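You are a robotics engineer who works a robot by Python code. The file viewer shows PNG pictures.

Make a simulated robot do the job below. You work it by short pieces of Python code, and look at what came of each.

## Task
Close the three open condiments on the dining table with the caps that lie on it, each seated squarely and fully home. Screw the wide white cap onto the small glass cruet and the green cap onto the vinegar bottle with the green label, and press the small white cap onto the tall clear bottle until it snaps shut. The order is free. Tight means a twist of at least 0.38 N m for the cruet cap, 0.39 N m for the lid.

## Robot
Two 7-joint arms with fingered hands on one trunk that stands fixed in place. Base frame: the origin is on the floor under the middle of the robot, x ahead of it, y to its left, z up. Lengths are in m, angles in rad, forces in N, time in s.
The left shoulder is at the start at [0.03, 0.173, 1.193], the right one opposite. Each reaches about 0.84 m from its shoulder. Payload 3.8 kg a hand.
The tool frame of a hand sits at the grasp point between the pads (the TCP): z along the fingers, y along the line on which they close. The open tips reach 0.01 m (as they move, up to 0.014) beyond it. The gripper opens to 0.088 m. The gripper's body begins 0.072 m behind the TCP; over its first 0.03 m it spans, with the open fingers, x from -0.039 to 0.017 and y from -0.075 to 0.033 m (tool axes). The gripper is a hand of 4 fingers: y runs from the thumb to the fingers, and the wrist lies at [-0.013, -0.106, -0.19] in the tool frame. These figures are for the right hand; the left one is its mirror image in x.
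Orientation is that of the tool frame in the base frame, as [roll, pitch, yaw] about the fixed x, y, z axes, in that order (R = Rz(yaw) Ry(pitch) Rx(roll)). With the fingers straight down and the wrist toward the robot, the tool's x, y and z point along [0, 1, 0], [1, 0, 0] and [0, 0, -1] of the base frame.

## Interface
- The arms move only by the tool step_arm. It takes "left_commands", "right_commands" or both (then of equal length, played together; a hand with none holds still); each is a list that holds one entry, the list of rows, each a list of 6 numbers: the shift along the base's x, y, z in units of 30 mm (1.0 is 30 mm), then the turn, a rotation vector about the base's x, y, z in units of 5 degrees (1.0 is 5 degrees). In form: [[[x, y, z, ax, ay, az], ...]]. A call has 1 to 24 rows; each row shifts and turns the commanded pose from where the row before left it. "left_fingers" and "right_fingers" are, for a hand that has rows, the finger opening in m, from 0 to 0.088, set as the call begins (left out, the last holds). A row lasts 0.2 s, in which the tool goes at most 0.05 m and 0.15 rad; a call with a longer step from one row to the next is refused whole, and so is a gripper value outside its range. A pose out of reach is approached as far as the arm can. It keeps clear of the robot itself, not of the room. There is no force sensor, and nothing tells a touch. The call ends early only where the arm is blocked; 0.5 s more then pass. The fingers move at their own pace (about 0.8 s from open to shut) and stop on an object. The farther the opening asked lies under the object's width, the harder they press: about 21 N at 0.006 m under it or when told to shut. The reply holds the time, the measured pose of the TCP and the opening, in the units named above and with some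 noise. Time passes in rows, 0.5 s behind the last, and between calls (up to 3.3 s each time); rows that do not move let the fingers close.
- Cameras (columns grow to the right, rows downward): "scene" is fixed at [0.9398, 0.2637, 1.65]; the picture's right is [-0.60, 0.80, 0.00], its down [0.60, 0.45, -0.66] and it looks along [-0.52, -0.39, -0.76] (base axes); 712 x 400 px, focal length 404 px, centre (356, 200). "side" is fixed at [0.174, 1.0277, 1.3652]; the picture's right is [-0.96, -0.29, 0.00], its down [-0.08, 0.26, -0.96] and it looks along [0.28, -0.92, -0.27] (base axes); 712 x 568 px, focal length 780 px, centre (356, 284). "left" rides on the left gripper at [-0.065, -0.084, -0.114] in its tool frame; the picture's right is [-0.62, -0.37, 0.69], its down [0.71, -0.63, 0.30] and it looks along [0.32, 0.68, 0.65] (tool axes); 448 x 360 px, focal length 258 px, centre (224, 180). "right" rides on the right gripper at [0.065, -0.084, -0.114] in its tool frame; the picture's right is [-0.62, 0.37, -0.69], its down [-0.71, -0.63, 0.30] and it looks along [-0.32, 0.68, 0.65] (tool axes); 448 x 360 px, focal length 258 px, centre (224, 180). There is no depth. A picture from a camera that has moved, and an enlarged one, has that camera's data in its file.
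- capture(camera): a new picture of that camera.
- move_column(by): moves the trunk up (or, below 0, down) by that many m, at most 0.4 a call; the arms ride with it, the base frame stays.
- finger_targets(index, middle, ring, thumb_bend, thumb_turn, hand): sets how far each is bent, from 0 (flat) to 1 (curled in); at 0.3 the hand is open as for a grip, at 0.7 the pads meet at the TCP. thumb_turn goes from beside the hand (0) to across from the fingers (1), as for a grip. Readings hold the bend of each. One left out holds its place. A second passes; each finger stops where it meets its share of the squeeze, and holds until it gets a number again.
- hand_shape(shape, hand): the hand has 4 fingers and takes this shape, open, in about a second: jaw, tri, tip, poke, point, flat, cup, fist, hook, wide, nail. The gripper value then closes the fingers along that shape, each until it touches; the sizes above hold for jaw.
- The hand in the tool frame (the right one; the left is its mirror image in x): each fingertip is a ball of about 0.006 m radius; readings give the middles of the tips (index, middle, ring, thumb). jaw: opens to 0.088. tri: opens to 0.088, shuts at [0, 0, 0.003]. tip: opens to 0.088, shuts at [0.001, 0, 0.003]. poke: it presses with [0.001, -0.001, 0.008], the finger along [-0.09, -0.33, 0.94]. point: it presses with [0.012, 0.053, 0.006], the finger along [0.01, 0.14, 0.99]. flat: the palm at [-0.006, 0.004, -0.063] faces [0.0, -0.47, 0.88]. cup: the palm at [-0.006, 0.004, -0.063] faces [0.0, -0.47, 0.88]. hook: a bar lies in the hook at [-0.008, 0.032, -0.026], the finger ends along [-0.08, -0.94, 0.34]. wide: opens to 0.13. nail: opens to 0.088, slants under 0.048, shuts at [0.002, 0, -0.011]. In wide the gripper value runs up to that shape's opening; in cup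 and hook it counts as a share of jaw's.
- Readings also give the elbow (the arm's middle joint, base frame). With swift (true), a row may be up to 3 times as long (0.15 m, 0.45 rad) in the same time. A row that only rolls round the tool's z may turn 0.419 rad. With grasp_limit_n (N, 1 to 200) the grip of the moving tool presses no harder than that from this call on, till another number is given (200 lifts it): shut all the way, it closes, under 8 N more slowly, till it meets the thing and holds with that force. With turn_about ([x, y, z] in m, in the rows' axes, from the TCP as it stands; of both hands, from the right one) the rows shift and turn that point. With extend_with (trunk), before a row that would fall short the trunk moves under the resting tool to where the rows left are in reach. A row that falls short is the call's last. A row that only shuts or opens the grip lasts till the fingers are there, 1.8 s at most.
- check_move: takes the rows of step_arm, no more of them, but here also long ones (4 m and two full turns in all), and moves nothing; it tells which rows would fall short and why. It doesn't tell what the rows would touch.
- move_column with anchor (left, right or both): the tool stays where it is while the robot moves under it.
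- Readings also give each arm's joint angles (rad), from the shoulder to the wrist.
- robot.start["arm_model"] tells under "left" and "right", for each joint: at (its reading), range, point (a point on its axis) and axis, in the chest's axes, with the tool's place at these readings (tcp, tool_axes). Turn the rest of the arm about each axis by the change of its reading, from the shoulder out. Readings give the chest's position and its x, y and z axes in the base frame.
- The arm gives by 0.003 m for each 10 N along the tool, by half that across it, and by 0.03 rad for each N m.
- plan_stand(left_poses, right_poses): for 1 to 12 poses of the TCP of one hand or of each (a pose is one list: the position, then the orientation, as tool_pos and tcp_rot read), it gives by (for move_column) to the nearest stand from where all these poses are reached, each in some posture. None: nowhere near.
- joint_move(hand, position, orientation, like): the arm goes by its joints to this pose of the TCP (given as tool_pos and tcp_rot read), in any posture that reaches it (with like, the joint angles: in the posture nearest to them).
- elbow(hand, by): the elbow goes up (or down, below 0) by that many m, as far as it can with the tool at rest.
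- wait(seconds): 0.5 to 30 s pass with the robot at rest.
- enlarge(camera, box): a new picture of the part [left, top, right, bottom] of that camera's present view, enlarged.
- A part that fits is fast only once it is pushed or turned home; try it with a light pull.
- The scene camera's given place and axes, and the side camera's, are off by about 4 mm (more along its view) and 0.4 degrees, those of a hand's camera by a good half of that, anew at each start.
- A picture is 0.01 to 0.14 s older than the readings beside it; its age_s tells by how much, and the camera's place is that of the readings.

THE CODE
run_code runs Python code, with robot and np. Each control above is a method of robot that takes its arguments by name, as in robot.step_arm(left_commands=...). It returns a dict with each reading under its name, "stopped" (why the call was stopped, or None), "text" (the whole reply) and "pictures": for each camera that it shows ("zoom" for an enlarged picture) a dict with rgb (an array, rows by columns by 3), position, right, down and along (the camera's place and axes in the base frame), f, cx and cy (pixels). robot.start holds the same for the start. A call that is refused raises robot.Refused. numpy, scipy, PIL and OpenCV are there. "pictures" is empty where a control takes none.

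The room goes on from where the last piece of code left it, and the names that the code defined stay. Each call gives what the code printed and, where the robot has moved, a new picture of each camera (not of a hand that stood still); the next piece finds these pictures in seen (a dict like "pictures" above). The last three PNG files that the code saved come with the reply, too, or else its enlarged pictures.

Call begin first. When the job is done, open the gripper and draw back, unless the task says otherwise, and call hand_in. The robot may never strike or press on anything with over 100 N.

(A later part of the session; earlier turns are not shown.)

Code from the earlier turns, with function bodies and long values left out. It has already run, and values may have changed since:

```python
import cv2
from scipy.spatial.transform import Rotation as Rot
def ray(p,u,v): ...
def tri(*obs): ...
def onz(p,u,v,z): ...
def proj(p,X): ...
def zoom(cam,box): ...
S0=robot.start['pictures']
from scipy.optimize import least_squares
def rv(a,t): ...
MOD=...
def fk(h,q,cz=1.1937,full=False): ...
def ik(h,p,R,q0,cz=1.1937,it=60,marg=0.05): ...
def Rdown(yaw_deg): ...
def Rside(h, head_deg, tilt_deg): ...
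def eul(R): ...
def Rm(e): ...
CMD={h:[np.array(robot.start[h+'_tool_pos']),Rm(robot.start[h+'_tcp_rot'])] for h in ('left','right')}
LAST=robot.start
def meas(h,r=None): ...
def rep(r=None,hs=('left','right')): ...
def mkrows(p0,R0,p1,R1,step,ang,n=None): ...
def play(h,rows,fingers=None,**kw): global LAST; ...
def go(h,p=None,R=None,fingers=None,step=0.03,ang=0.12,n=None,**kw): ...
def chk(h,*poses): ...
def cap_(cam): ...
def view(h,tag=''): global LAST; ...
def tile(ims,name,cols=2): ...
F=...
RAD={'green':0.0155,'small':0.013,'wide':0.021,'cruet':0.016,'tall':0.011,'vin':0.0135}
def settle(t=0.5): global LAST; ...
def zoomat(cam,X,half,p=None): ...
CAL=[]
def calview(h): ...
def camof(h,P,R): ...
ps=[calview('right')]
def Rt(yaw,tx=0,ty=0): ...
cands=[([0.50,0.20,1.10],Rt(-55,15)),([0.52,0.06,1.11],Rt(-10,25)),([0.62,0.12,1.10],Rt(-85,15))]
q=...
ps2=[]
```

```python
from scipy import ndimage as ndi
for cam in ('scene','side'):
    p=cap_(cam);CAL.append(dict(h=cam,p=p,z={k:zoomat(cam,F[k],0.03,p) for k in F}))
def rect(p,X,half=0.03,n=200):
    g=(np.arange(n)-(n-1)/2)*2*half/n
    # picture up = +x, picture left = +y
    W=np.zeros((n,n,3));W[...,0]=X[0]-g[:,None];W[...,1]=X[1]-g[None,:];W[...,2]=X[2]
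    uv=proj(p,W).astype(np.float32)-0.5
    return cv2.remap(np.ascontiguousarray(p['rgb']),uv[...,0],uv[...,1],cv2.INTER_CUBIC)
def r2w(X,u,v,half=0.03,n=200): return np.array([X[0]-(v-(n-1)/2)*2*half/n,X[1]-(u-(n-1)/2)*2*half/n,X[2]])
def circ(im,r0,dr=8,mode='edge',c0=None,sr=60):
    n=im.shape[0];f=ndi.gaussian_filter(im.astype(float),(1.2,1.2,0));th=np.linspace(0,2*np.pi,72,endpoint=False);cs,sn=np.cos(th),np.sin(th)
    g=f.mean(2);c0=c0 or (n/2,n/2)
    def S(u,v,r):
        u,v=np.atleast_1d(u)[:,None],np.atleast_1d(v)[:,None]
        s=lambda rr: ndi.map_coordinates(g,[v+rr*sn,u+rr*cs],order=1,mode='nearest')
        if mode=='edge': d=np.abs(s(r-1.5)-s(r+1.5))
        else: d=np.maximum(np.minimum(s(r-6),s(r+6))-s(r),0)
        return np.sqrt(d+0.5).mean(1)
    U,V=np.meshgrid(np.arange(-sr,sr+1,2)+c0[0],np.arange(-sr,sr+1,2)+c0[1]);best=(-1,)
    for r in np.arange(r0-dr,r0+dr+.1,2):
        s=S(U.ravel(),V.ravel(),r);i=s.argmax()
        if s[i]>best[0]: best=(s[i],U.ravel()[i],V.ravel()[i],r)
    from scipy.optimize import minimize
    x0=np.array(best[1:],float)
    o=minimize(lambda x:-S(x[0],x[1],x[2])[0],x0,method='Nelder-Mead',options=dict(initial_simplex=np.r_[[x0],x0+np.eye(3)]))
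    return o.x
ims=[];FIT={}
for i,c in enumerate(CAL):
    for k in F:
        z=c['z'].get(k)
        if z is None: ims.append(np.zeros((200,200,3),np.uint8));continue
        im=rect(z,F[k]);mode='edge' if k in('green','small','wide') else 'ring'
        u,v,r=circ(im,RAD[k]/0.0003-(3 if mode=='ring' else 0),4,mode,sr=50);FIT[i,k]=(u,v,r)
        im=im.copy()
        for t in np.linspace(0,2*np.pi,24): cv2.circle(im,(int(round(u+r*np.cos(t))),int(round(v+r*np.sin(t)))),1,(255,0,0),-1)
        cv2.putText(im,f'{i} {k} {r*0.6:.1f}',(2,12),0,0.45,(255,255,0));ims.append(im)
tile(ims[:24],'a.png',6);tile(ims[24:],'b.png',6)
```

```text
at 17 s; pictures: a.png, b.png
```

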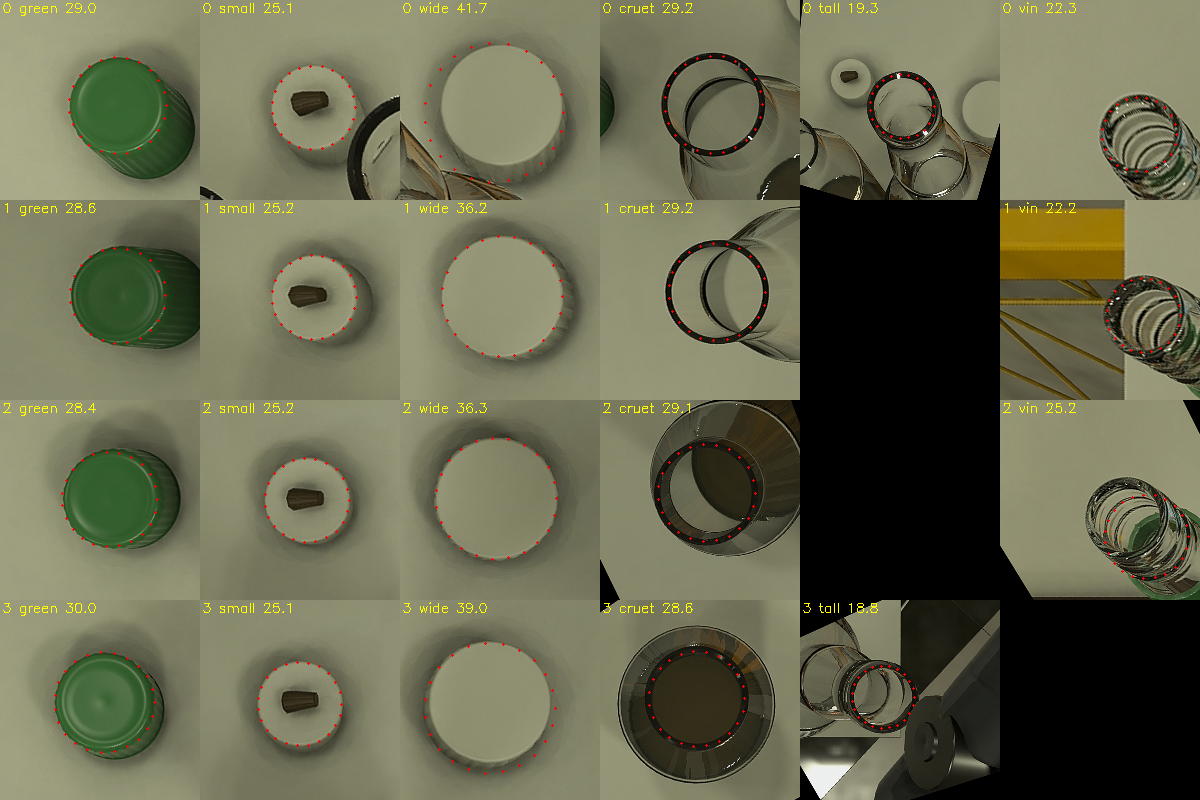

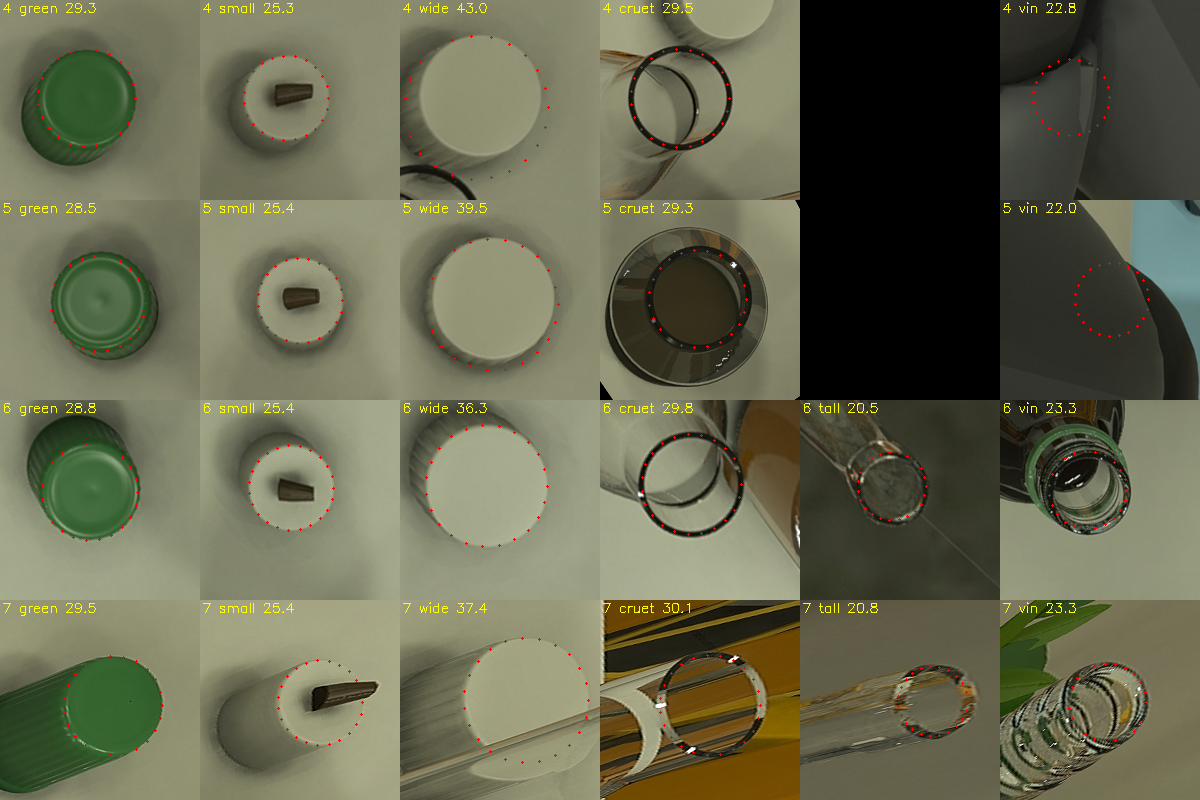

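```python
RAD['wide']=0.01815
for i,c in enumerate(CAL):
    u,v,r=circ(rect(c['z']['wide'],F['wide']),60.5,0,'edge',sr=40);FIT[i,'wide']=(u,v,r);print(i,round(u,1),round(v,1),round(r,1))
FIT[3,'green']=(102.5,101.5,47);FIT[2,'vin']=(124.5,117,37);FIT[6,'tall']=(92.5,89,33);FIT[7,'tall']=(136,101,33);FIT[7,'wide']=(125,98,61)
for k in [(4,'vin'),(5,'vin')]: FIT.pop(k,None)
OBS=[]
for (i,k),(u,v,r) in FIT.items():
    z=CAL[i]['z'][k];uv=proj(z,r2w(F[k],u,v));OBS.append((i,k,z,uv))
def Rc(p): return np.c_[p['right'],p['down'],p['along']]
def corr(p,e):
    R=Rc(p);q=dict(p);q['position']=np.array(p['position'])+R@e[:3];R2=R@Rot.from_rotvec(e[3:]).as_matrix()
    q['right'],q['down'],q['along']=R2.T;return q
cams=['right','left','scene','side'];keys=list(F)
def resid(x):
    E=x[:24].reshape(4,6);P=x[24:42].reshape(6,3);V=x[42:].reshape(-1,6);out=[]
    for i,k,z,uv in OBS:
        h=CAL[i]['h'];e=E[cams.index(h)]+(V[i] if i<6 else 0);q=corr(z,e);X=P[keys.index(k)]
        dist=np.linalg.norm(X-q['position'])
        out+=list((proj(q,X)-uv)/z['f']*dist/(0.0004 if k!='vin' else 0.0007))
    sig=np.array([[.0015]*3+[.003]*3]*2+[[.003,.003,.005]+[.005]*3]*2)
    out+=list((E/sig).ravel())+list((V/np.array([.0003]*3+[.0008]*3)).ravel())
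    return np.array(out)
x0=np.r_[np.zeros(24),np.concatenate([F[k] for k in keys]),np.zeros(36)]
o=least_squares(resid,x0,x_scale=1e-3,loss='soft_l1');E=dict(zip(cams,o.x[:24].reshape(4,6)));P=o.x[24:42].reshape(6,3)
sd=np.sqrt(np.diag(np.linalg.inv(o.jac.T@o.jac)))
for c in cams: print(c,E[c]*1000)
for j,k in enumerate(keys): print(k,P[j],sd[24+3*j:27+3*j]*1000)
print(np.round(o.fun[:2*len(OBS)],1));print(o.x[42:].reshape(-1,6)*1000)
```

```text
0 101.3 104.9 60.1
1 101.9 96.3 60.3
2 96.0 98.3 60.4
3 89.3 101.9 60.2
4 79.8 95.3 60.6
5 92.9 98.3 60.8
6 86.3 85.7 60.4
7 125.8 99.4 61.9
right [ 2.0098  0.0706 -2.1637  2.4332  0.0845 -1.4486]
left [-0.0644 -0.8829  1.6733  1.5512  0.2818  0.8312]
scene [-0.8505  1.4394  4.7915  0.9521  1.493   7.0486]
side [-1.858   0.5061  1.9645 -4.7927 -1.8198  0.7046]
green [0.5598 0.0701 0.7771] [0.5107 0.5772 1.3801]
small [ 0.5999 -0.0303  0.7698] [0.4621 0.4702 1.4219]
wide [ 0.5799 -0.1205  0.7717] [0.4708 0.5001 1.4368]
cruet [ 0.5107 -0.0313  0.8777] [0.4829 0.459  1.2071]
tall [ 0.4598 -0.1251  1.0275] [0.6325 0.5962 1.1695]
vin [0.7431 0.1271 0.9929] [0.8094 0.8964 1.3665]
[-0.2 -0.7  0.4  0.2  0.4  0.2 -0.5  0.1 -0.3 -0.3  0.1 -0.8 -0.1 -0.3
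 -0.1  0.   0.3  0.2 -0.3  0.8 -0.7 -0.2  0.4  0.6  0.2  0.1 -0.   0.1
 -0.2 -0.6  0.2  0.5 -0.5  0.1  0.1 -0.1  0.2 -0.   0.3 -0.3  0.4  0.2
  1.2 -0.2  0.2 -0.  -0.1  0.  -0.6 -0.6 -0.3 -1.4  0.1  0.8 -0.   0.7
 -0.1  0.2 -0.5  0.1  0.1 -0.1  0.2 -0.2  0.4 -0.  -0.1  0.2 -0.2  0.2
 -0.1 -0.  -0.  -0.1  0.5  0.2 -0.4  0.1 -0.1  0.   0.1 -0.1]
[[-0.0708 -0.2572 -0.1767  2.3826 -0.1643  0.1158]
 [-0.1209  0.1094  0.0691 -0.2601 -0.3694 -0.3583]
 [ 0.1244  0.1207  0.0629 -0.6666  0.4284  0.2044]
 [ 0.1235 -0.0167 -0.0261  0.1375  0.1262 -0.0788]
 [ 0.086  -0.2598 -0.0879  0.997   0.5147 -0.2511]
 [-0.0889  0.1992  0.1429 -0.6981 -0.4821  0.3193]]
at 17 s; pictures: none, as the robot has not moved
```

```python
F0=dict(F);F={k:P[j].copy() for j,k in enumerate(keys)}
def C(cam): return corr(cap_(cam),E[cam])
def ZC(cam,X,half):
    z=zoomat(cam,X,half);return None if z is None else corr(z,E[cam])
def drawc(im,p,X,r,col=(255,0,0),n=36,R=np.eye(3)):
    t=np.linspace(0,2*np.pi,n,endpoint=False);W=np.array(X)+np.c_[r*np.cos(t),r*np.sin(t),0*t]@R.T
    for u,v in proj(p,W): cv2.circle(im,(int(round((u-.5)*16)),int(round((v-.5)*16))),12,col,-1,cv2.LINE_AA,4)
def vrect(p,X,hw,hh,s=0.0002,tick=0.005):
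    X=np.array(X);d=X-p['position'];d[2]=0;d/=np.linalg.norm(d);rt=np.array([d[1],-d[0],0])
    nu,nv=int(2*hw/s),int(2*hh/s);a=(np.arange(nu)-nu/2)*s;b=(np.arange(nv)-nv/2)*s
    W=X+a[None,:,None]*rt-b[:,None,None]*np.array([0,0,1.])
    uv=proj(p,W).astype(np.float32)-.5;im=cv2.remap(np.ascontiguousarray(p['rgb']),uv[...,0],uv[...,1],cv2.INTER_CUBIC)
    for z in np.arange(np.ceil((X[2]-hh)/tick)*tick,X[2]+hh,tick):
        v=int(round(nv/2-(z-X[2])/s));cv2.line(im,(0,v),(8,v),(255,255,0));
        if round(z/tick)%2==0: cv2.putText(im,f'{z:.3f}',(10,v+4),0,0.35,(255,255,0))
    for a_ in np.arange(-np.floor(hw/tick)*tick,hw,tick):
        u=int(round(nu/2+a_/s));cv2.line(im,(u,0),(u,16 if abs(a_)<1e-6 else 6),(255,255,0))
    return im
ims=[]
for k in keys:
    z=corr(CAL[7]['z'][k],E['side']);im=vrect(z,F[k]-[0,0,0.01],0.03,0.03,0.00015);ims.append(im)
tile(ims,'a.png',3)
ims=[]
for k,hh in (('cruet',0.075),('vin',0.135),('tall',0.15)):
    X=F[k]-[0,0,hh-0.01];ims.append(vrect(ZC('side',X,hh*1.05),X,0.055,hh,0.0004,0.01))
tile(ims,'b.png',3)
```

```text
at 17 s; pictures: a.png, b.png
```

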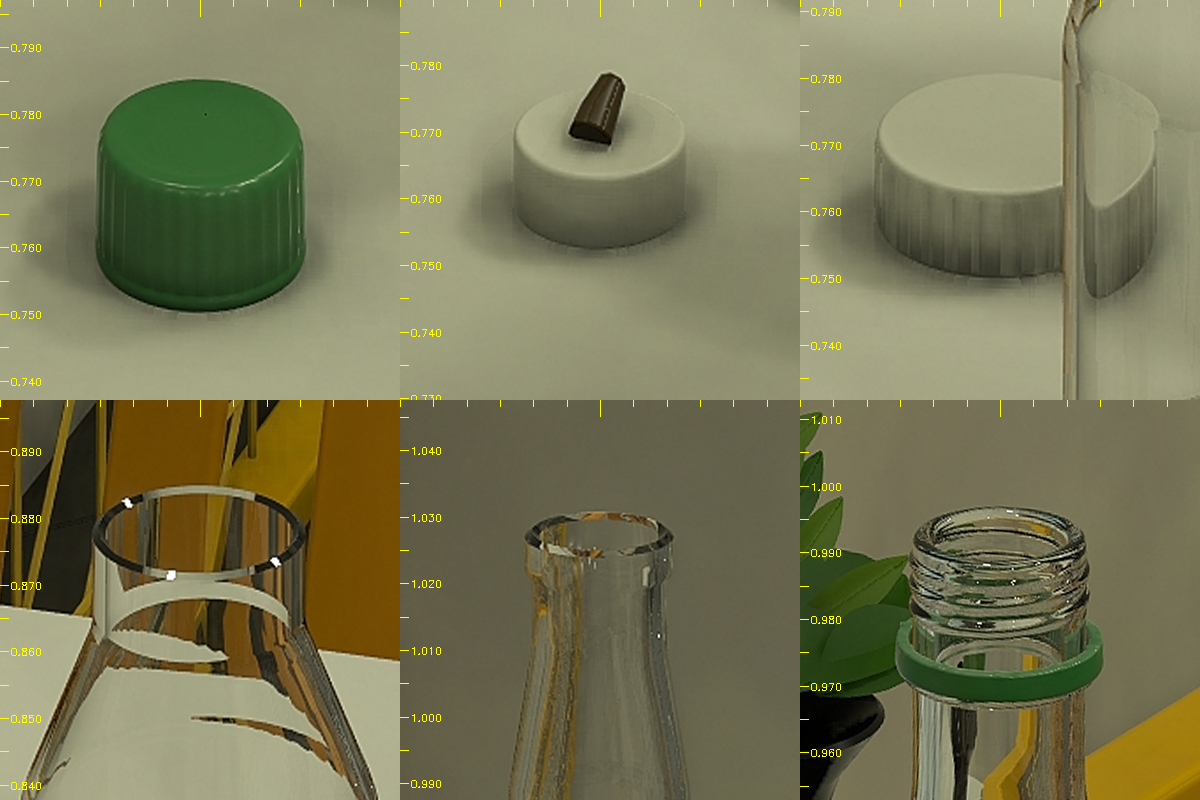

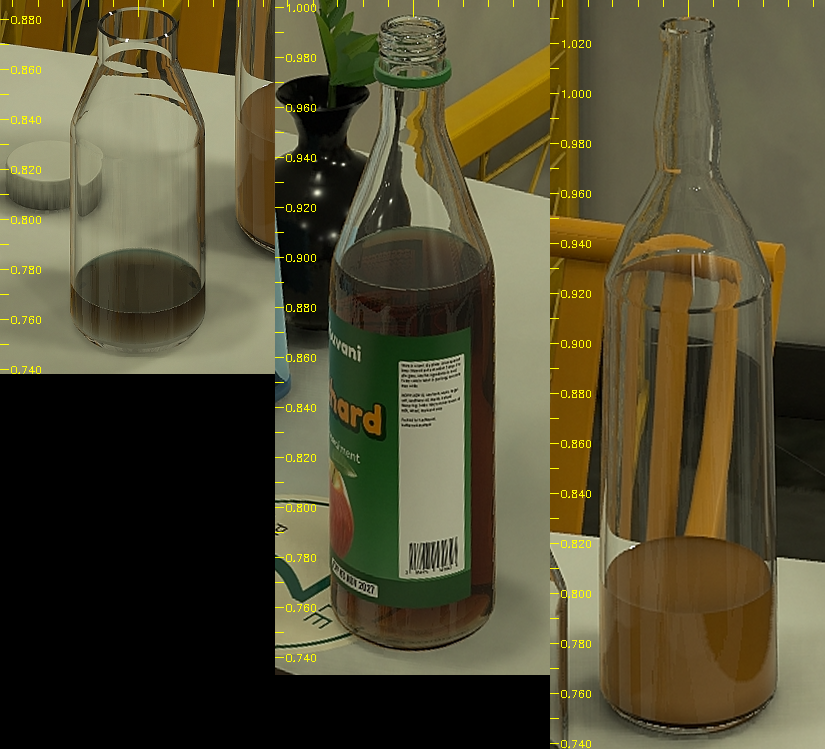

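```python
TZ=0.759
def grip(h,g,n=3,**kw):
    play(h,[[0.]*6]*n,g,**kw);print(h,'gap',LAST[h+'_finger_gap'],'bend',LAST[h+'_bend'],'tips',LAST[h+'_fingertips'])
def shape(h,s):
    global LAST
    LAST=robot.hand_shape(shape=s,hand=h);print(h,s,'gap',LAST[h+'_finger_gap'],'bend',LAST[h+'_bend'],'tips',LAST[h+'_fingertips'])
shape('right','tri')
for g in (0.06,0.045,0.036,0.03,0.025): grip('right',g)
for g in (0.066,0.054): grip('left',g)
shape('left','wide')
for g in (0.11,0.095,0.066): grip('left',g)
def iks(h,P,R,cz,n=40,seed=0):
    rs=np.random.RandomState(seed);m=MOD[h];out=[]
    for i in range(n):
        q,e=ik(h,np.array(P),R,m['at']+rs.randn(7)*0.7*(i>0),cz)
        if e<1e-3: out.append((q,fk(h,q,cz,True)[2]))
    return out
for head in (-80,-60,-40):
  for tilt in (0,20):
    for P in ([0.743,0.127,0.86],[0.55,0.09,0.86]):
        R=Rside('left',head,tilt);q,e=ik('left',np.array(P),R,MOD['left']['at'],1.15,it=200);pts=fk('left',q,1.15,True)[2]
        print(head,tilt,P,round(e,4),q.round(2),'elbow',pts[3].round(2),'wrist',pts[5].round(2))
```

```text
right tri gap 0.0864 bend [0.31, 0.3, 0.92, 0.3, 0.97] tips [[0.0063, 0.0486, 0.0024], [-0.0068, 0.0494, 0.0027], [-0.0212, -0.0061, -0.0407], [0.0003, -0.0499, 0.0011]]
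right gap 0.0616 bend [0.43, 0.43, 0.95, 0.42, 0.99] tips [[0.0078, 0.0363, 0.0039], [-0.0069, 0.0368, 0.0032], [-0.0211, -0.0051, -0.0466], [0.0001, -0.0361, 0.003]]
right gap 0.0438 bend [0.49, 0.5, 0.95, 0.51, 1.0] tips [[0.0066, 0.0279, 0.0037], [-0.0084, 0.0284, 0.003], [-0.0211, -0.0051, -0.0466], [-0.0005, -0.0279, 0.0018]]
right gap 0.034 bend [0.54, 0.54, 0.95, 0.55, 1.0] tips [[0.0066, 0.0228, 0.0026], [-0.0079, 0.0247, 0.0037], [-0.021, -0.0057, -0.0464], [0.0003, -0.0247, 0.0028]]
right gap 0.0299 bend [0.57, 0.56, 0.95, 0.57, 1.0] tips [[0.0067, 0.0209, 0.0031], [-0.0079, 0.0198, 0.0026], [-0.0208, -0.0064, -0.0459], [-0.0001, -0.0208, 0.0025]]
right gap 0.0247 bend [0.59, 0.58, 0.95, 0.59, 1.0] tips [[0.0061, 0.0181, 0.0033], [-0.0081, 0.0189, 0.0029], [-0.0208, -0.0064, -0.0459], [-0.0005, -0.0181, 0.0022]]
left gap 0.0663 bend [0.41, 0.4, 0.4, 0.39, 0.99] tips [[-0.0044, 0.0382, 0.0025], [0.0091, 0.0391, 0.0027], [0.0225, 0.0401, 0.0003], [0.0006, -0.039, 0.0032]]
left gap 0.0554 bend [0.45, 0.46, 0.45, 0.44, 0.99] tips [[-0.0045, 0.0333, 0.003], [0.009, 0.0332, 0.0033], [0.0229, 0.0331, -0.0001], [-0.0001, -0.0343, 0.0024]]
left wide gap 0.1282 bend [0.14, 0.17, 0.16, 0.0, 0.98] tips [[-0.0054, 0.07, -0.0111], [0.0094, 0.07, -0.0093], [0.0236, 0.0678, -0.0113], [0.0016, -0.07, -0.0105]]
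left gap 0.1098 bend [0.23, 0.23, 0.21, 0.0, 1.0] tips [[-0.0047, 0.06, -0.004], [0.0094, 0.0611, -0.0037], [0.0226, 0.0609, -0.0065], [0.0001, -0.0602, -0.0056]]
left gap 0.0944 bend [0.28, 0.28, 0.27, 0.38, 0.97] tips [[-0.0047, 0.0534, 0.0009], [0.0087, 0.0532, 0.0027], [0.0234, 0.0537, -0.0005], [0.0003, -0.0544, -0.0009]]
left gap 0.0651 bend [0.4, 0.4, 0.4, 0.4, 0.99] tips [[-0.0052, 0.0393, 0.0032], [0.0088, 0.039, 0.0023], [0.0226, 0.0405, 0.0009], [-0.0001, -0.0386, 0.0031]]
-80 0 [0.743, 0.127, 0.86] 0.0449 [ 0.39  1.96  2.01  0.08 -0.47  0.97 -0.57] elbow [0.32 0.22 1.02] wrist [0.58 0.28 0.87]
-80 0 [0.55, 0.09, 0.86] 0.0002 [ 1.28  2.01  1.24  1.54 -0.23  0.31 -0.57] elbow [0.14 0.37 0.92] wrist [0.41 0.26 0.85]
-80 20 [0.743, 0.127, 0.86] 0.0154 [ 0.48  1.97  2.08  0.38 -1.12  0.76 -0.26] elbow [0.31 0.24 1.01] wrist [0.6  0.28 0.91]
-80 20 [0.55, 0.09, 0.86] 0.0 [ 1.14  1.64  1.02  1.72 -1.05 -0.05  0.39] elbow [0.19 0.42 1.02] wrist [0.41 0.25 0.91]
-60 0 [0.743, 0.127, 0.86] 0.004 [ 0.65  2.01  1.5   0.64  0.42  0.4  -1.06] elbow [0.28 0.26 0.97] wrist [0.56 0.24 0.85]
-60 0 [0.55, 0.09, 0.86] 0.0 [ 0.76  1.47  0.41  1.75 -0.99 -1.12  0.97] elbow [0.28 0.37 1.08] wrist [0.36 0.2  0.85]
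-60 20 [0.743, 0.127, 0.86] 0.0001 [ 0.64  1.67  0.94  0.95 -1.28 -0.18  1.02] elbow [0.3  0.31 1.04] wrist [0.56 0.23 0.91]
-60 20 [0.55, 0.09, 0.86] 0.0 [ 0.28  1.21 -0.02  1.93 -0.55 -1.19  1.02] elbow [0.33 0.28 1.2 ] wrist [0.37 0.2  0.91]
-40 0 [0.743, 0.127, 0.86] 0.0 [ 0.27  1.63  0.15  0.95 -0.39 -0.98  1.29] elbow [0.34 0.23 1.07] wrist [0.53 0.17 0.85]
-40 0 [0.55, 0.09, 0.86] 0.0 [ 0.1   1.47 -0.1   1.84 -0.17 -1.73  1.29] elbow [0.35 0.21 1.14] wrist [0.34 0.13 0.85]
-40 20 [0.743, 0.127, 0.86] 0.0 [-0.02  1.46 -0.29  1.16 -0.02 -0.77  1.3 ] elbow [0.35 0.18 1.15] wrist [0.53 0.16 0.91]
-40 20 [0.55, 0.09, 0.86] 0.0001 [-0.27  1.35 -0.38  2.    0.14 -1.42  1.4 ] elbow [0.34 0.12 1.21] wrist [0.34 0.13 0.91]
at 32 s; pictures: scene, right, left, side
```

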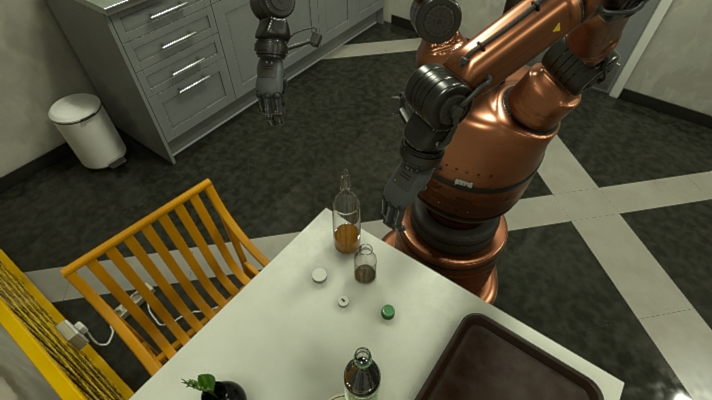

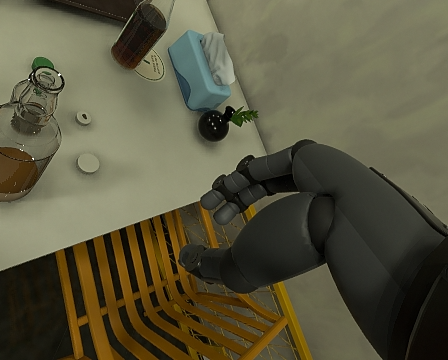

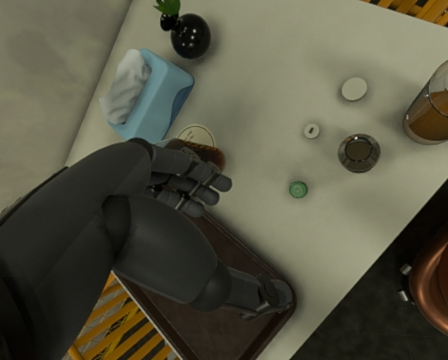

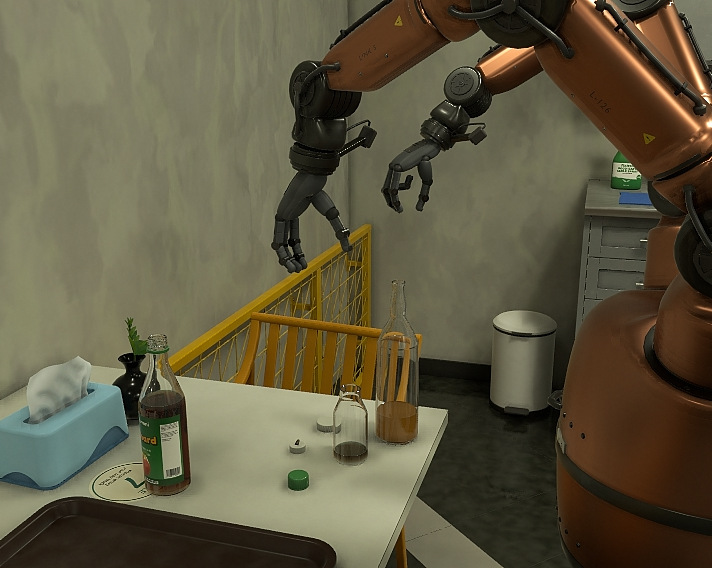

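```python
RL=Rside('left',-55,10)
chk('left',([0.55,0.30,1.12],CMD['left'][1]),([0.60,0.30,1.03],RL),([0.68,0.22,0.88],RL),([0.746,0.122,0.865],RL),([0.55,0.09,0.865],Rside('left',-70,10)))
print(robot.plan_stand(left_poses=[[0.746,0.122,0.865]+eul(RL),[0.55,0.09,0.865]+eul(Rside('left',-70,10))],right_poses=[[0.56,0.07,0.77]+eul(Rdown(0)),[0.55,0.09,1.0]+eul(Rdown(80)),[0.55,0.09,1.0]+eul(Rdown(-50))])['text'])
```

```text
every row is in reach
left fingertips at the last pose, as now bent (base frame): [[0.588, 0.1, 0.87], [0.587, 0.102, 0.856], [0.586, 0.107, 0.843], [0.514, 0.074, 0.865]]
by: None
at 32 s; pictures: scene, side
```

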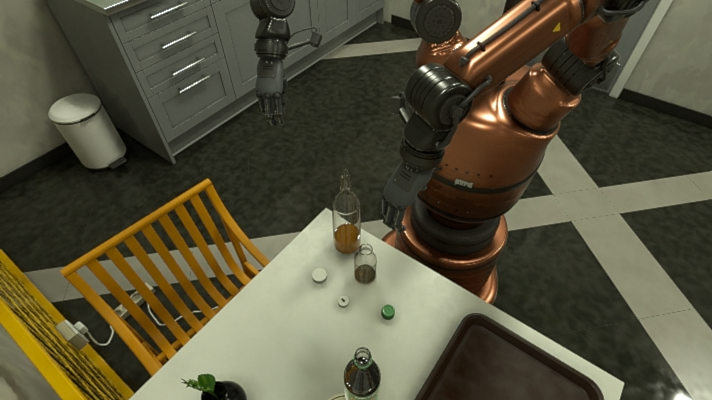

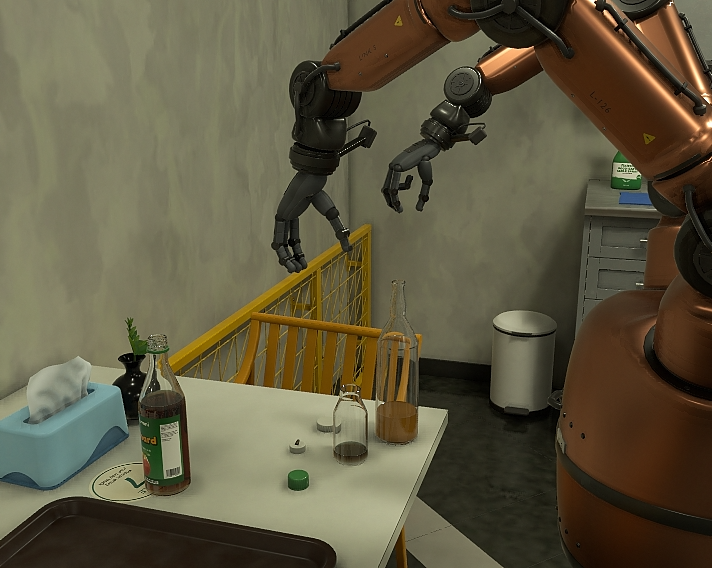

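```python
go('left',[0.55,0.30,1.12]);go('left',[0.62,0.32,1.05],RL,fingers=0.11);rep()
go('right',[0.53,-0.2,1.16],Rdown(10),fingers=0.055)
def column(by,**kw):
    global LAST
    z0=LAST['chest position'][2];LAST=robot.move_column(by=by,**kw)
    if 'anchor' not in kw:
        for h in CMD: CMD[h][0]=CMD[h][0]+[0,0,LAST['chest position'][2]-z0]
column(-0.05);rep()
chk('right',([0.56,0.07,1.11],Rdown(10)),([0.56,0.07,0.9],Rdown(10)),([0.56,0.07,0.771],Rdown(10)))
```

```text
left p [0.6218 0.3211 1.049 ] dp(mm) [ 1.8  1.1 -1. ] dR(mrad) [ 1.6 -3.6  2.6] gap 0.1091 q [1.349, 1.454, 1.346, 1.621, 0.648, -0.003, -0.988] cz 1.1942 stop None
right p [ 0.4811 -0.2794  1.1191] dp(mm) [ 1.1  0.6 -0.9] dR(mrad) [ 1.3  3.7 -2.4] gap 0.0243 q [0.864, 0.314, 0.654, 1.899, -0.077, 0.463, -0.846] cz 1.1942 stop None
left p [0.6198 0.3205 0.9997] dp(mm) [-0.2  0.5  0.3] dR(mrad) [ 3.2 -4.3  0.5] gap 0.1091 q [1.349, 1.456, 1.344, 1.62, 0.623, -0.002, -0.967] cz 1.1436 stop None
right p [ 0.5295 -0.1982  1.1099] dp(mm) [-0.5  1.8  0.5] dR(mrad) [ 2.2 -1.2  2.7] gap 0.0536 q [0.152, 0.302, 0.182, 1.85, -0.606, 0.412, 0.199] cz 1.1436 stop None
every row is in reach
right fingertips at the last pose, as now bent (base frame): [[0.591, 0.083, 0.768], [0.594, 0.069, 0.768], [0.558, 0.049, 0.817], [0.526, 0.065, 0.769]]
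at 40 s; pictures: scene, right, left, side
```

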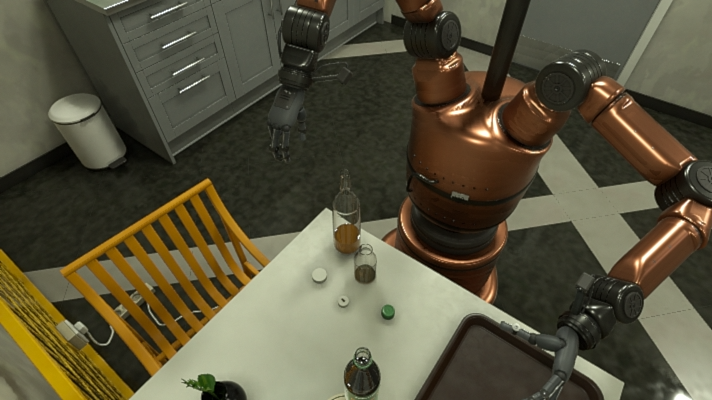

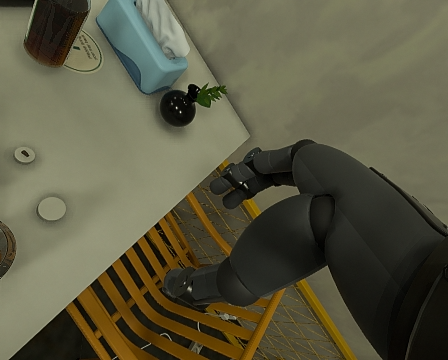

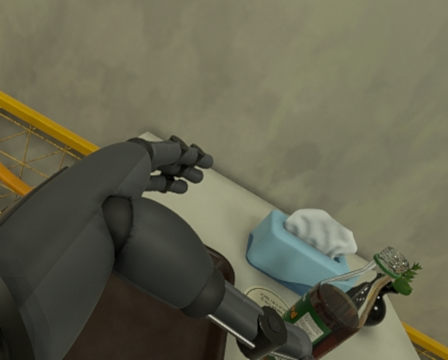

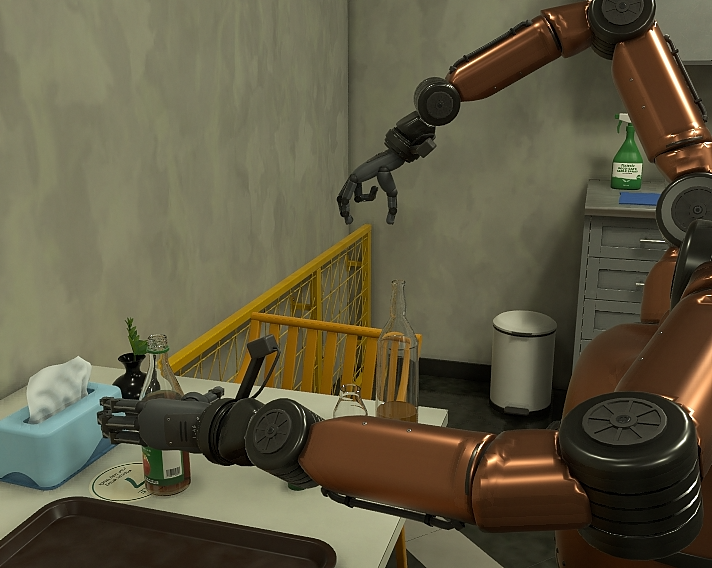

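```python
def segd(a,b,c,d):
    s=np.linspace(0,1,30)[:,None];A=a+(b-a)*s;B=c+(d-c)*s
    return np.linalg.norm(A[:,None]-B[None],axis=2).min()
def clear(h,q=None,cz=None,objs=('tall','cruet','vin')):
    q=LAST[h+'_joint angles'] if q is None else q;cz=cz or LAST['chest position'][2]
    p,R,pts,_=fk(h,q,cz,True);s=1 if h=='right' else -1;camp=p+R@[0.065*s,-0.084,-0.114]
    parts={'fore':(pts[3],pts[5],0.055),'wrist':(pts[5],p+R@[-0.013*s,-0.04,-0.1],0.045),'cam':(camp,camp+R@[0,-0.015,-0.015],0.025)}
    prof={'tall':[(0.76,0.925,0.035),(0.925,0.96,0.024),(0.96,1.02,0.014)],'cruet':[(0.76,0.835,0.027),(0.835,0.87,0.019)],'vin':[(0.76,0.89,0.033),(0.89,0.94,0.024),(0.94,0.985,0.015)]}
    return {(k,n):round(min(segd(a,b,np.r_[F[k][:2],z0],np.r_[F[k][:2],z1])-r-rr for z0,z1,rr in prof[k]),3) for k in objs for n,(a,b,r) in parts.items()}
def minclear(*a,**k):
    c=clear(*a,**k);return sorted(c.items(),key=lambda t:t[1])[:3]
go('left',[0.62,0.36,1.16])
go('right',[0.56,0.07,1.11],Rdown(5));go('right',[0.56,0.07,0.95]);rep();print(minclear('right'))
q,e=ik('right',np.array([0.56,0.07,0.771]),Rdown(5),LAST['right_joint angles'],LAST['chest position'][2]);print(e,minclear('right',q))
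```

```text
left p [0.6212 0.3606 1.16  ] dp(mm) [ 1.2  0.6 -0. ] dR(mrad) [ 2.5 -3.2 -1.4] gap 0.1091 q [1.309, 0.918, 1.251, 1.581, 0.817, 0.168, -0.634] cz 1.143 stop None
right p [0.5594 0.0709 0.9481] dp(mm) [-0.6  0.9 -1.9] dR(mrad) [-0.1  0.6  0.9] gap 0.0536 q [-0.658, 0.991, -0.291, 1.62, -1.257, 0.304, 1.524] cz 1.143 stop None
[(('tall', 'wrist'), np.float64(0.131)), (('cruet', 'wrist'), np.float64(0.135)), (('tall', 'fore'), np.float64(0.141))]
1.986667446857399e-05 [(('cruet', 'wrist'), np.float64(0.021)), (('cruet', 'fore'), np.float64(0.059)), (('tall', 'fore'), np.float64(0.087))]
at 46 s; pictures: scene, right, left, side
```

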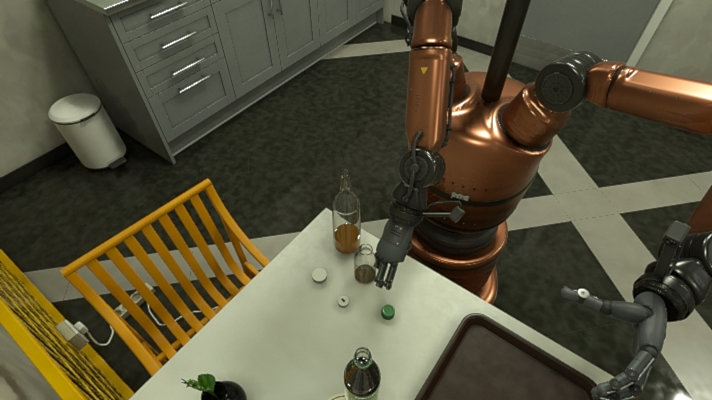

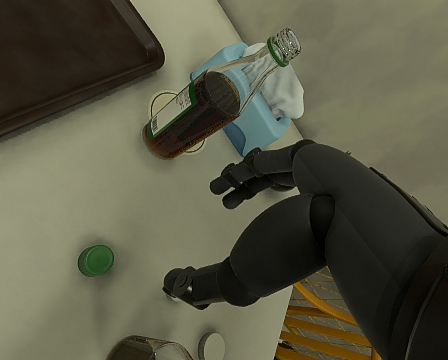

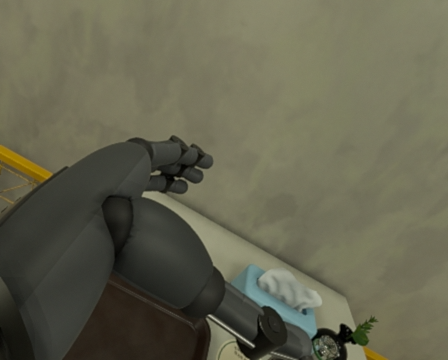

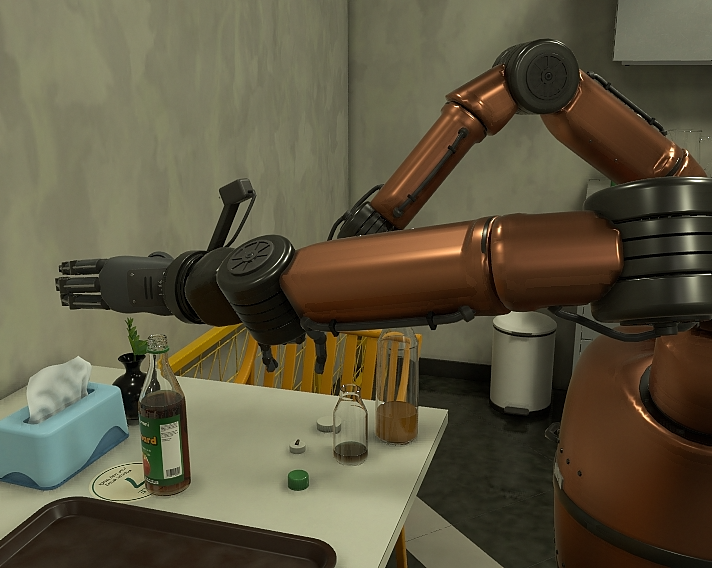

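```python
def avg(h,n=1):
    ps=[];Rs=[]
    for i in range(n):
        if i: settle()
        p,R=meas(h);ps.append(p);Rs.append(R)
    return np.mean(ps,0),Rot.from_matrix(Rs).mean().as_matrix()
def servo(h,P,R,it=3,tol=0.0008,atol=0.006,**kw):
    P=np.array(P,float)
    for i in range(it):
        p,Rr=meas(h);dp=P-p;w=Rot.from_matrix(R@Rr.T).as_rotvec()
        if np.linalg.norm(dp)<tol and np.linalg.norm(w)<atol: break
        go(h,CMD[h][0]+dp*0.8,Rot.from_rotvec(w*0.8).as_matrix()@CMD[h][1],n=2,**kw)
    p,Rr=meas(h);print('servo',h,'err mm',((p-P)*1000).round(1),'mrad',(Rot.from_matrix(Rr@R.T).as_rotvec()*1000).round(1))
def tipsw(h):
    p,R=meas(h);return p+np.array(LAST[h+'_fingertips'])@R.T
def overlay(cam,X,half,circles=(),hands=()):
    z=ZC(cam,X,half)
    if z is None: return np.zeros((10,10,3),np.uint8)
    im=z['rgb'].copy()
    for c in circles: drawc(im,z,*c)
    for h in hands:
        for t in tipsw(h):
            u,v=proj(z,t);d=(t-z['position'])@z['along']
            if d>0.02: cv2.circle(im,(int(u),int(v)),int(0.006*z['f']/d),(0,255,255),1)
    return im
G=F['green'];Rg=Rdown(-8)
go('right',[G[0],G[1],0.80],Rg,step=0.02);servo('right',[G[0],G[1],0.80],Rg);rep(hs=['right']);print(minclear('right'))
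cs=[(G,0.0145),(np.r_[G[:2],TZ],0.0157)]
tile([overlay(c,G+[0,0,0.01],0.05,cs,['right']) for c in ('side','right','scene')],'a.png',2)
```

```text
servo right err mm [-0.2  0.9  0.3] mrad [ 1.8 -1.9 -6.2]
right p [0.5596 0.071  0.8003] dp(mm) [-0.7  0.8  0.1] dR(mrad) [ 0.3 -0.5 -3.4] gap 0.0536 q [-0.784, 1.456, -0.557, 1.44, -1.365, 0.187, 2.145] cz 1.1435 stop None
[(('cruet', 'wrist'), np.float64(0.035)), (('cruet', 'fore'), np.float64(0.094)), (('tall', 'wrist'), np.float64(0.115))]
at 50 s; pictures: scene, right, side, a.png
```

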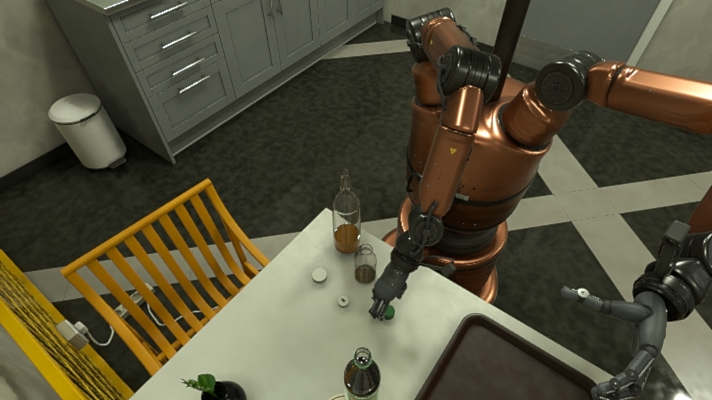

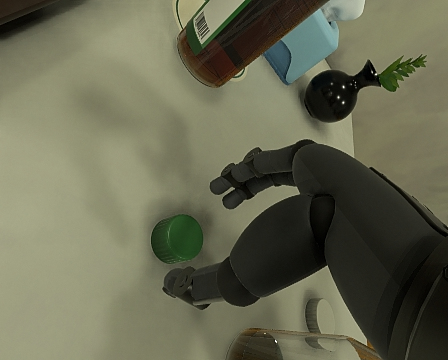

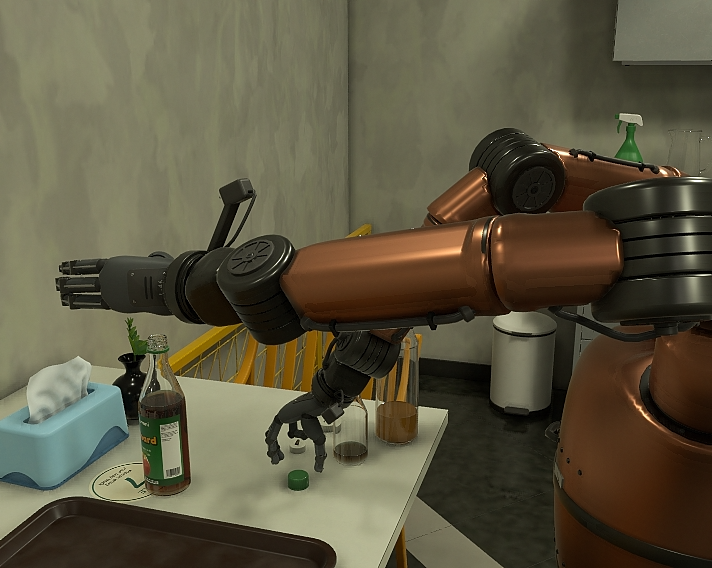

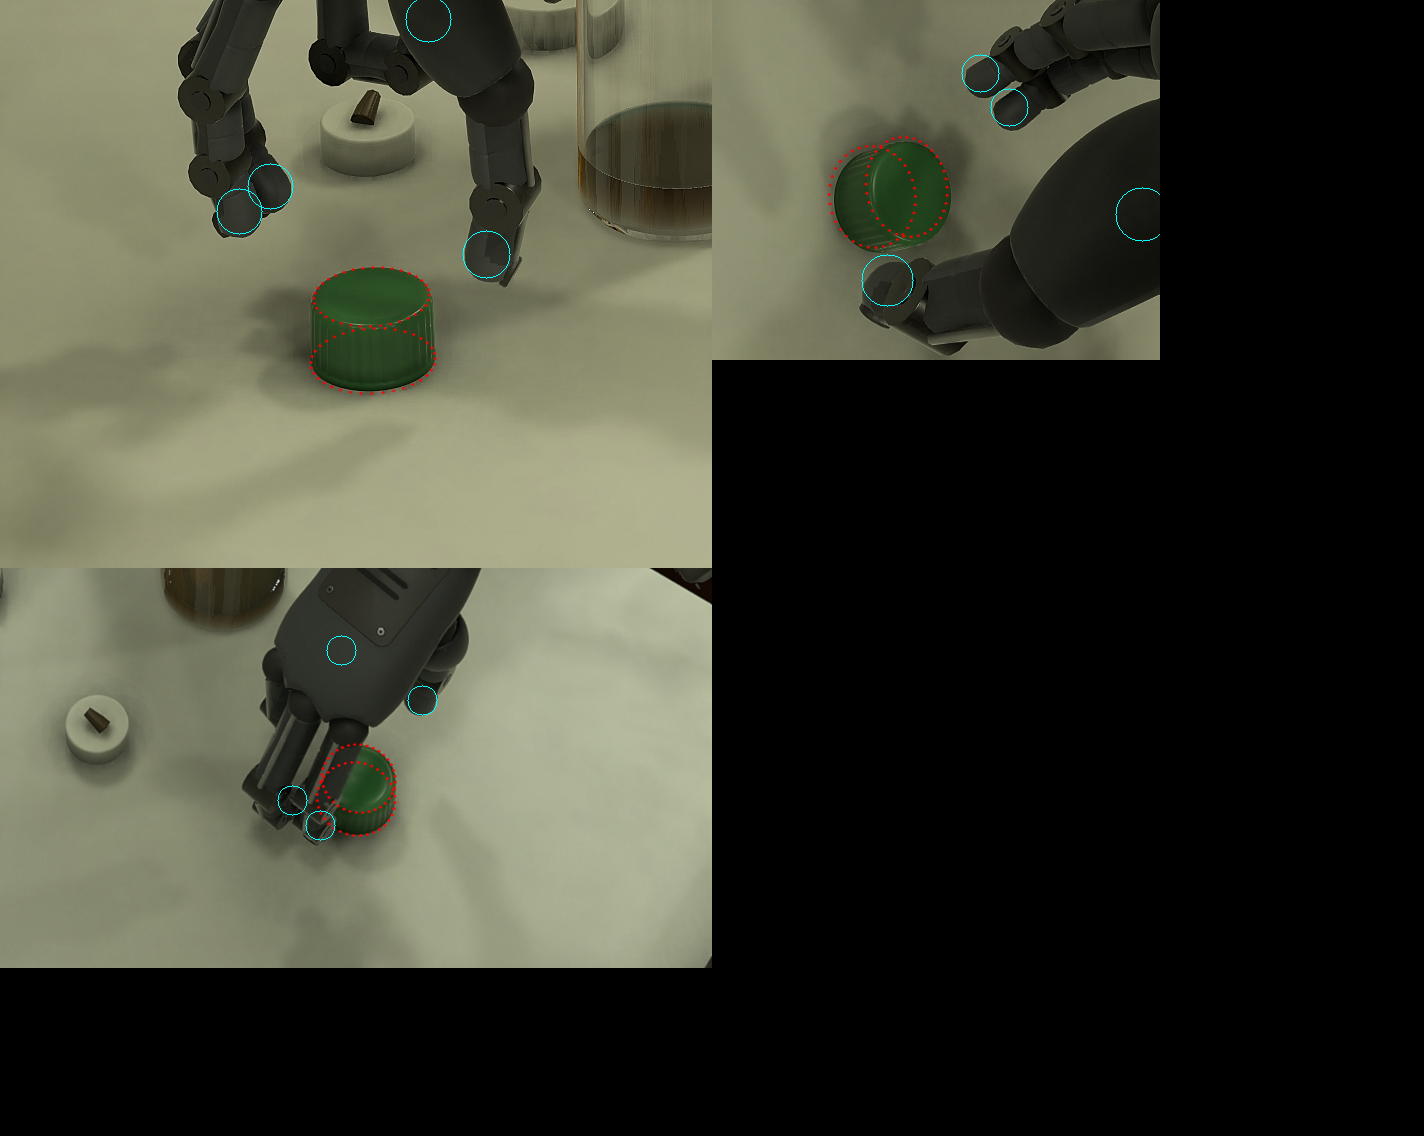

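```python
def multi(X,half,cs=(),hands=(),cams=('side','right','scene','left'),name='a.png',w=560,h=450):
    ims=[]
    for c in cams:
        im=overlay(c,X,half,cs,hands);s=min(w/im.shape[1],h/im.shape[0]);ims.append(cv2.resize(im,None,fx=s,fy=s,interpolation=cv2.INTER_AREA if s<1 else cv2.INTER_CUBIC))
    tile(ims,name,2)
Pg=np.r_[G[:2],0.7725]
go('right',CMD['right'][0]+Pg-meas('right')[0],step=0.01,fingers=0.045);servo('right',Pg,Rg)
grip('right',0.0,n=3,grasp_limit_n=12);rep(hs=['right'])
multi(G,0.035,cs,['right'],('side','right'))
```

```text
servo right err mm [-0.6  2.4  0.9] mrad [ 1.8 -1.9 -3.2]
right gap 0.024 bend [0.58, 0.59, 0.98, 0.59, 1.0] tips [[0.0074, 0.0183, 0.0027], [-0.0067, 0.018, 0.0031], [-0.0209, -0.0063, -0.0497], [0.0, -0.0191, 0.0024]]
right p [0.5591 0.0725 0.7733] dp(mm) [-1.2  2.9  0.9] dR(mrad) [-1.8 -3.9 -0. ] gap 0.024 q [-0.796, 1.548, -0.607, 1.393, -1.381, 0.143, 2.229] cz 1.1435 stop None
at 55 s; pictures: scene, right, side, a.png
```

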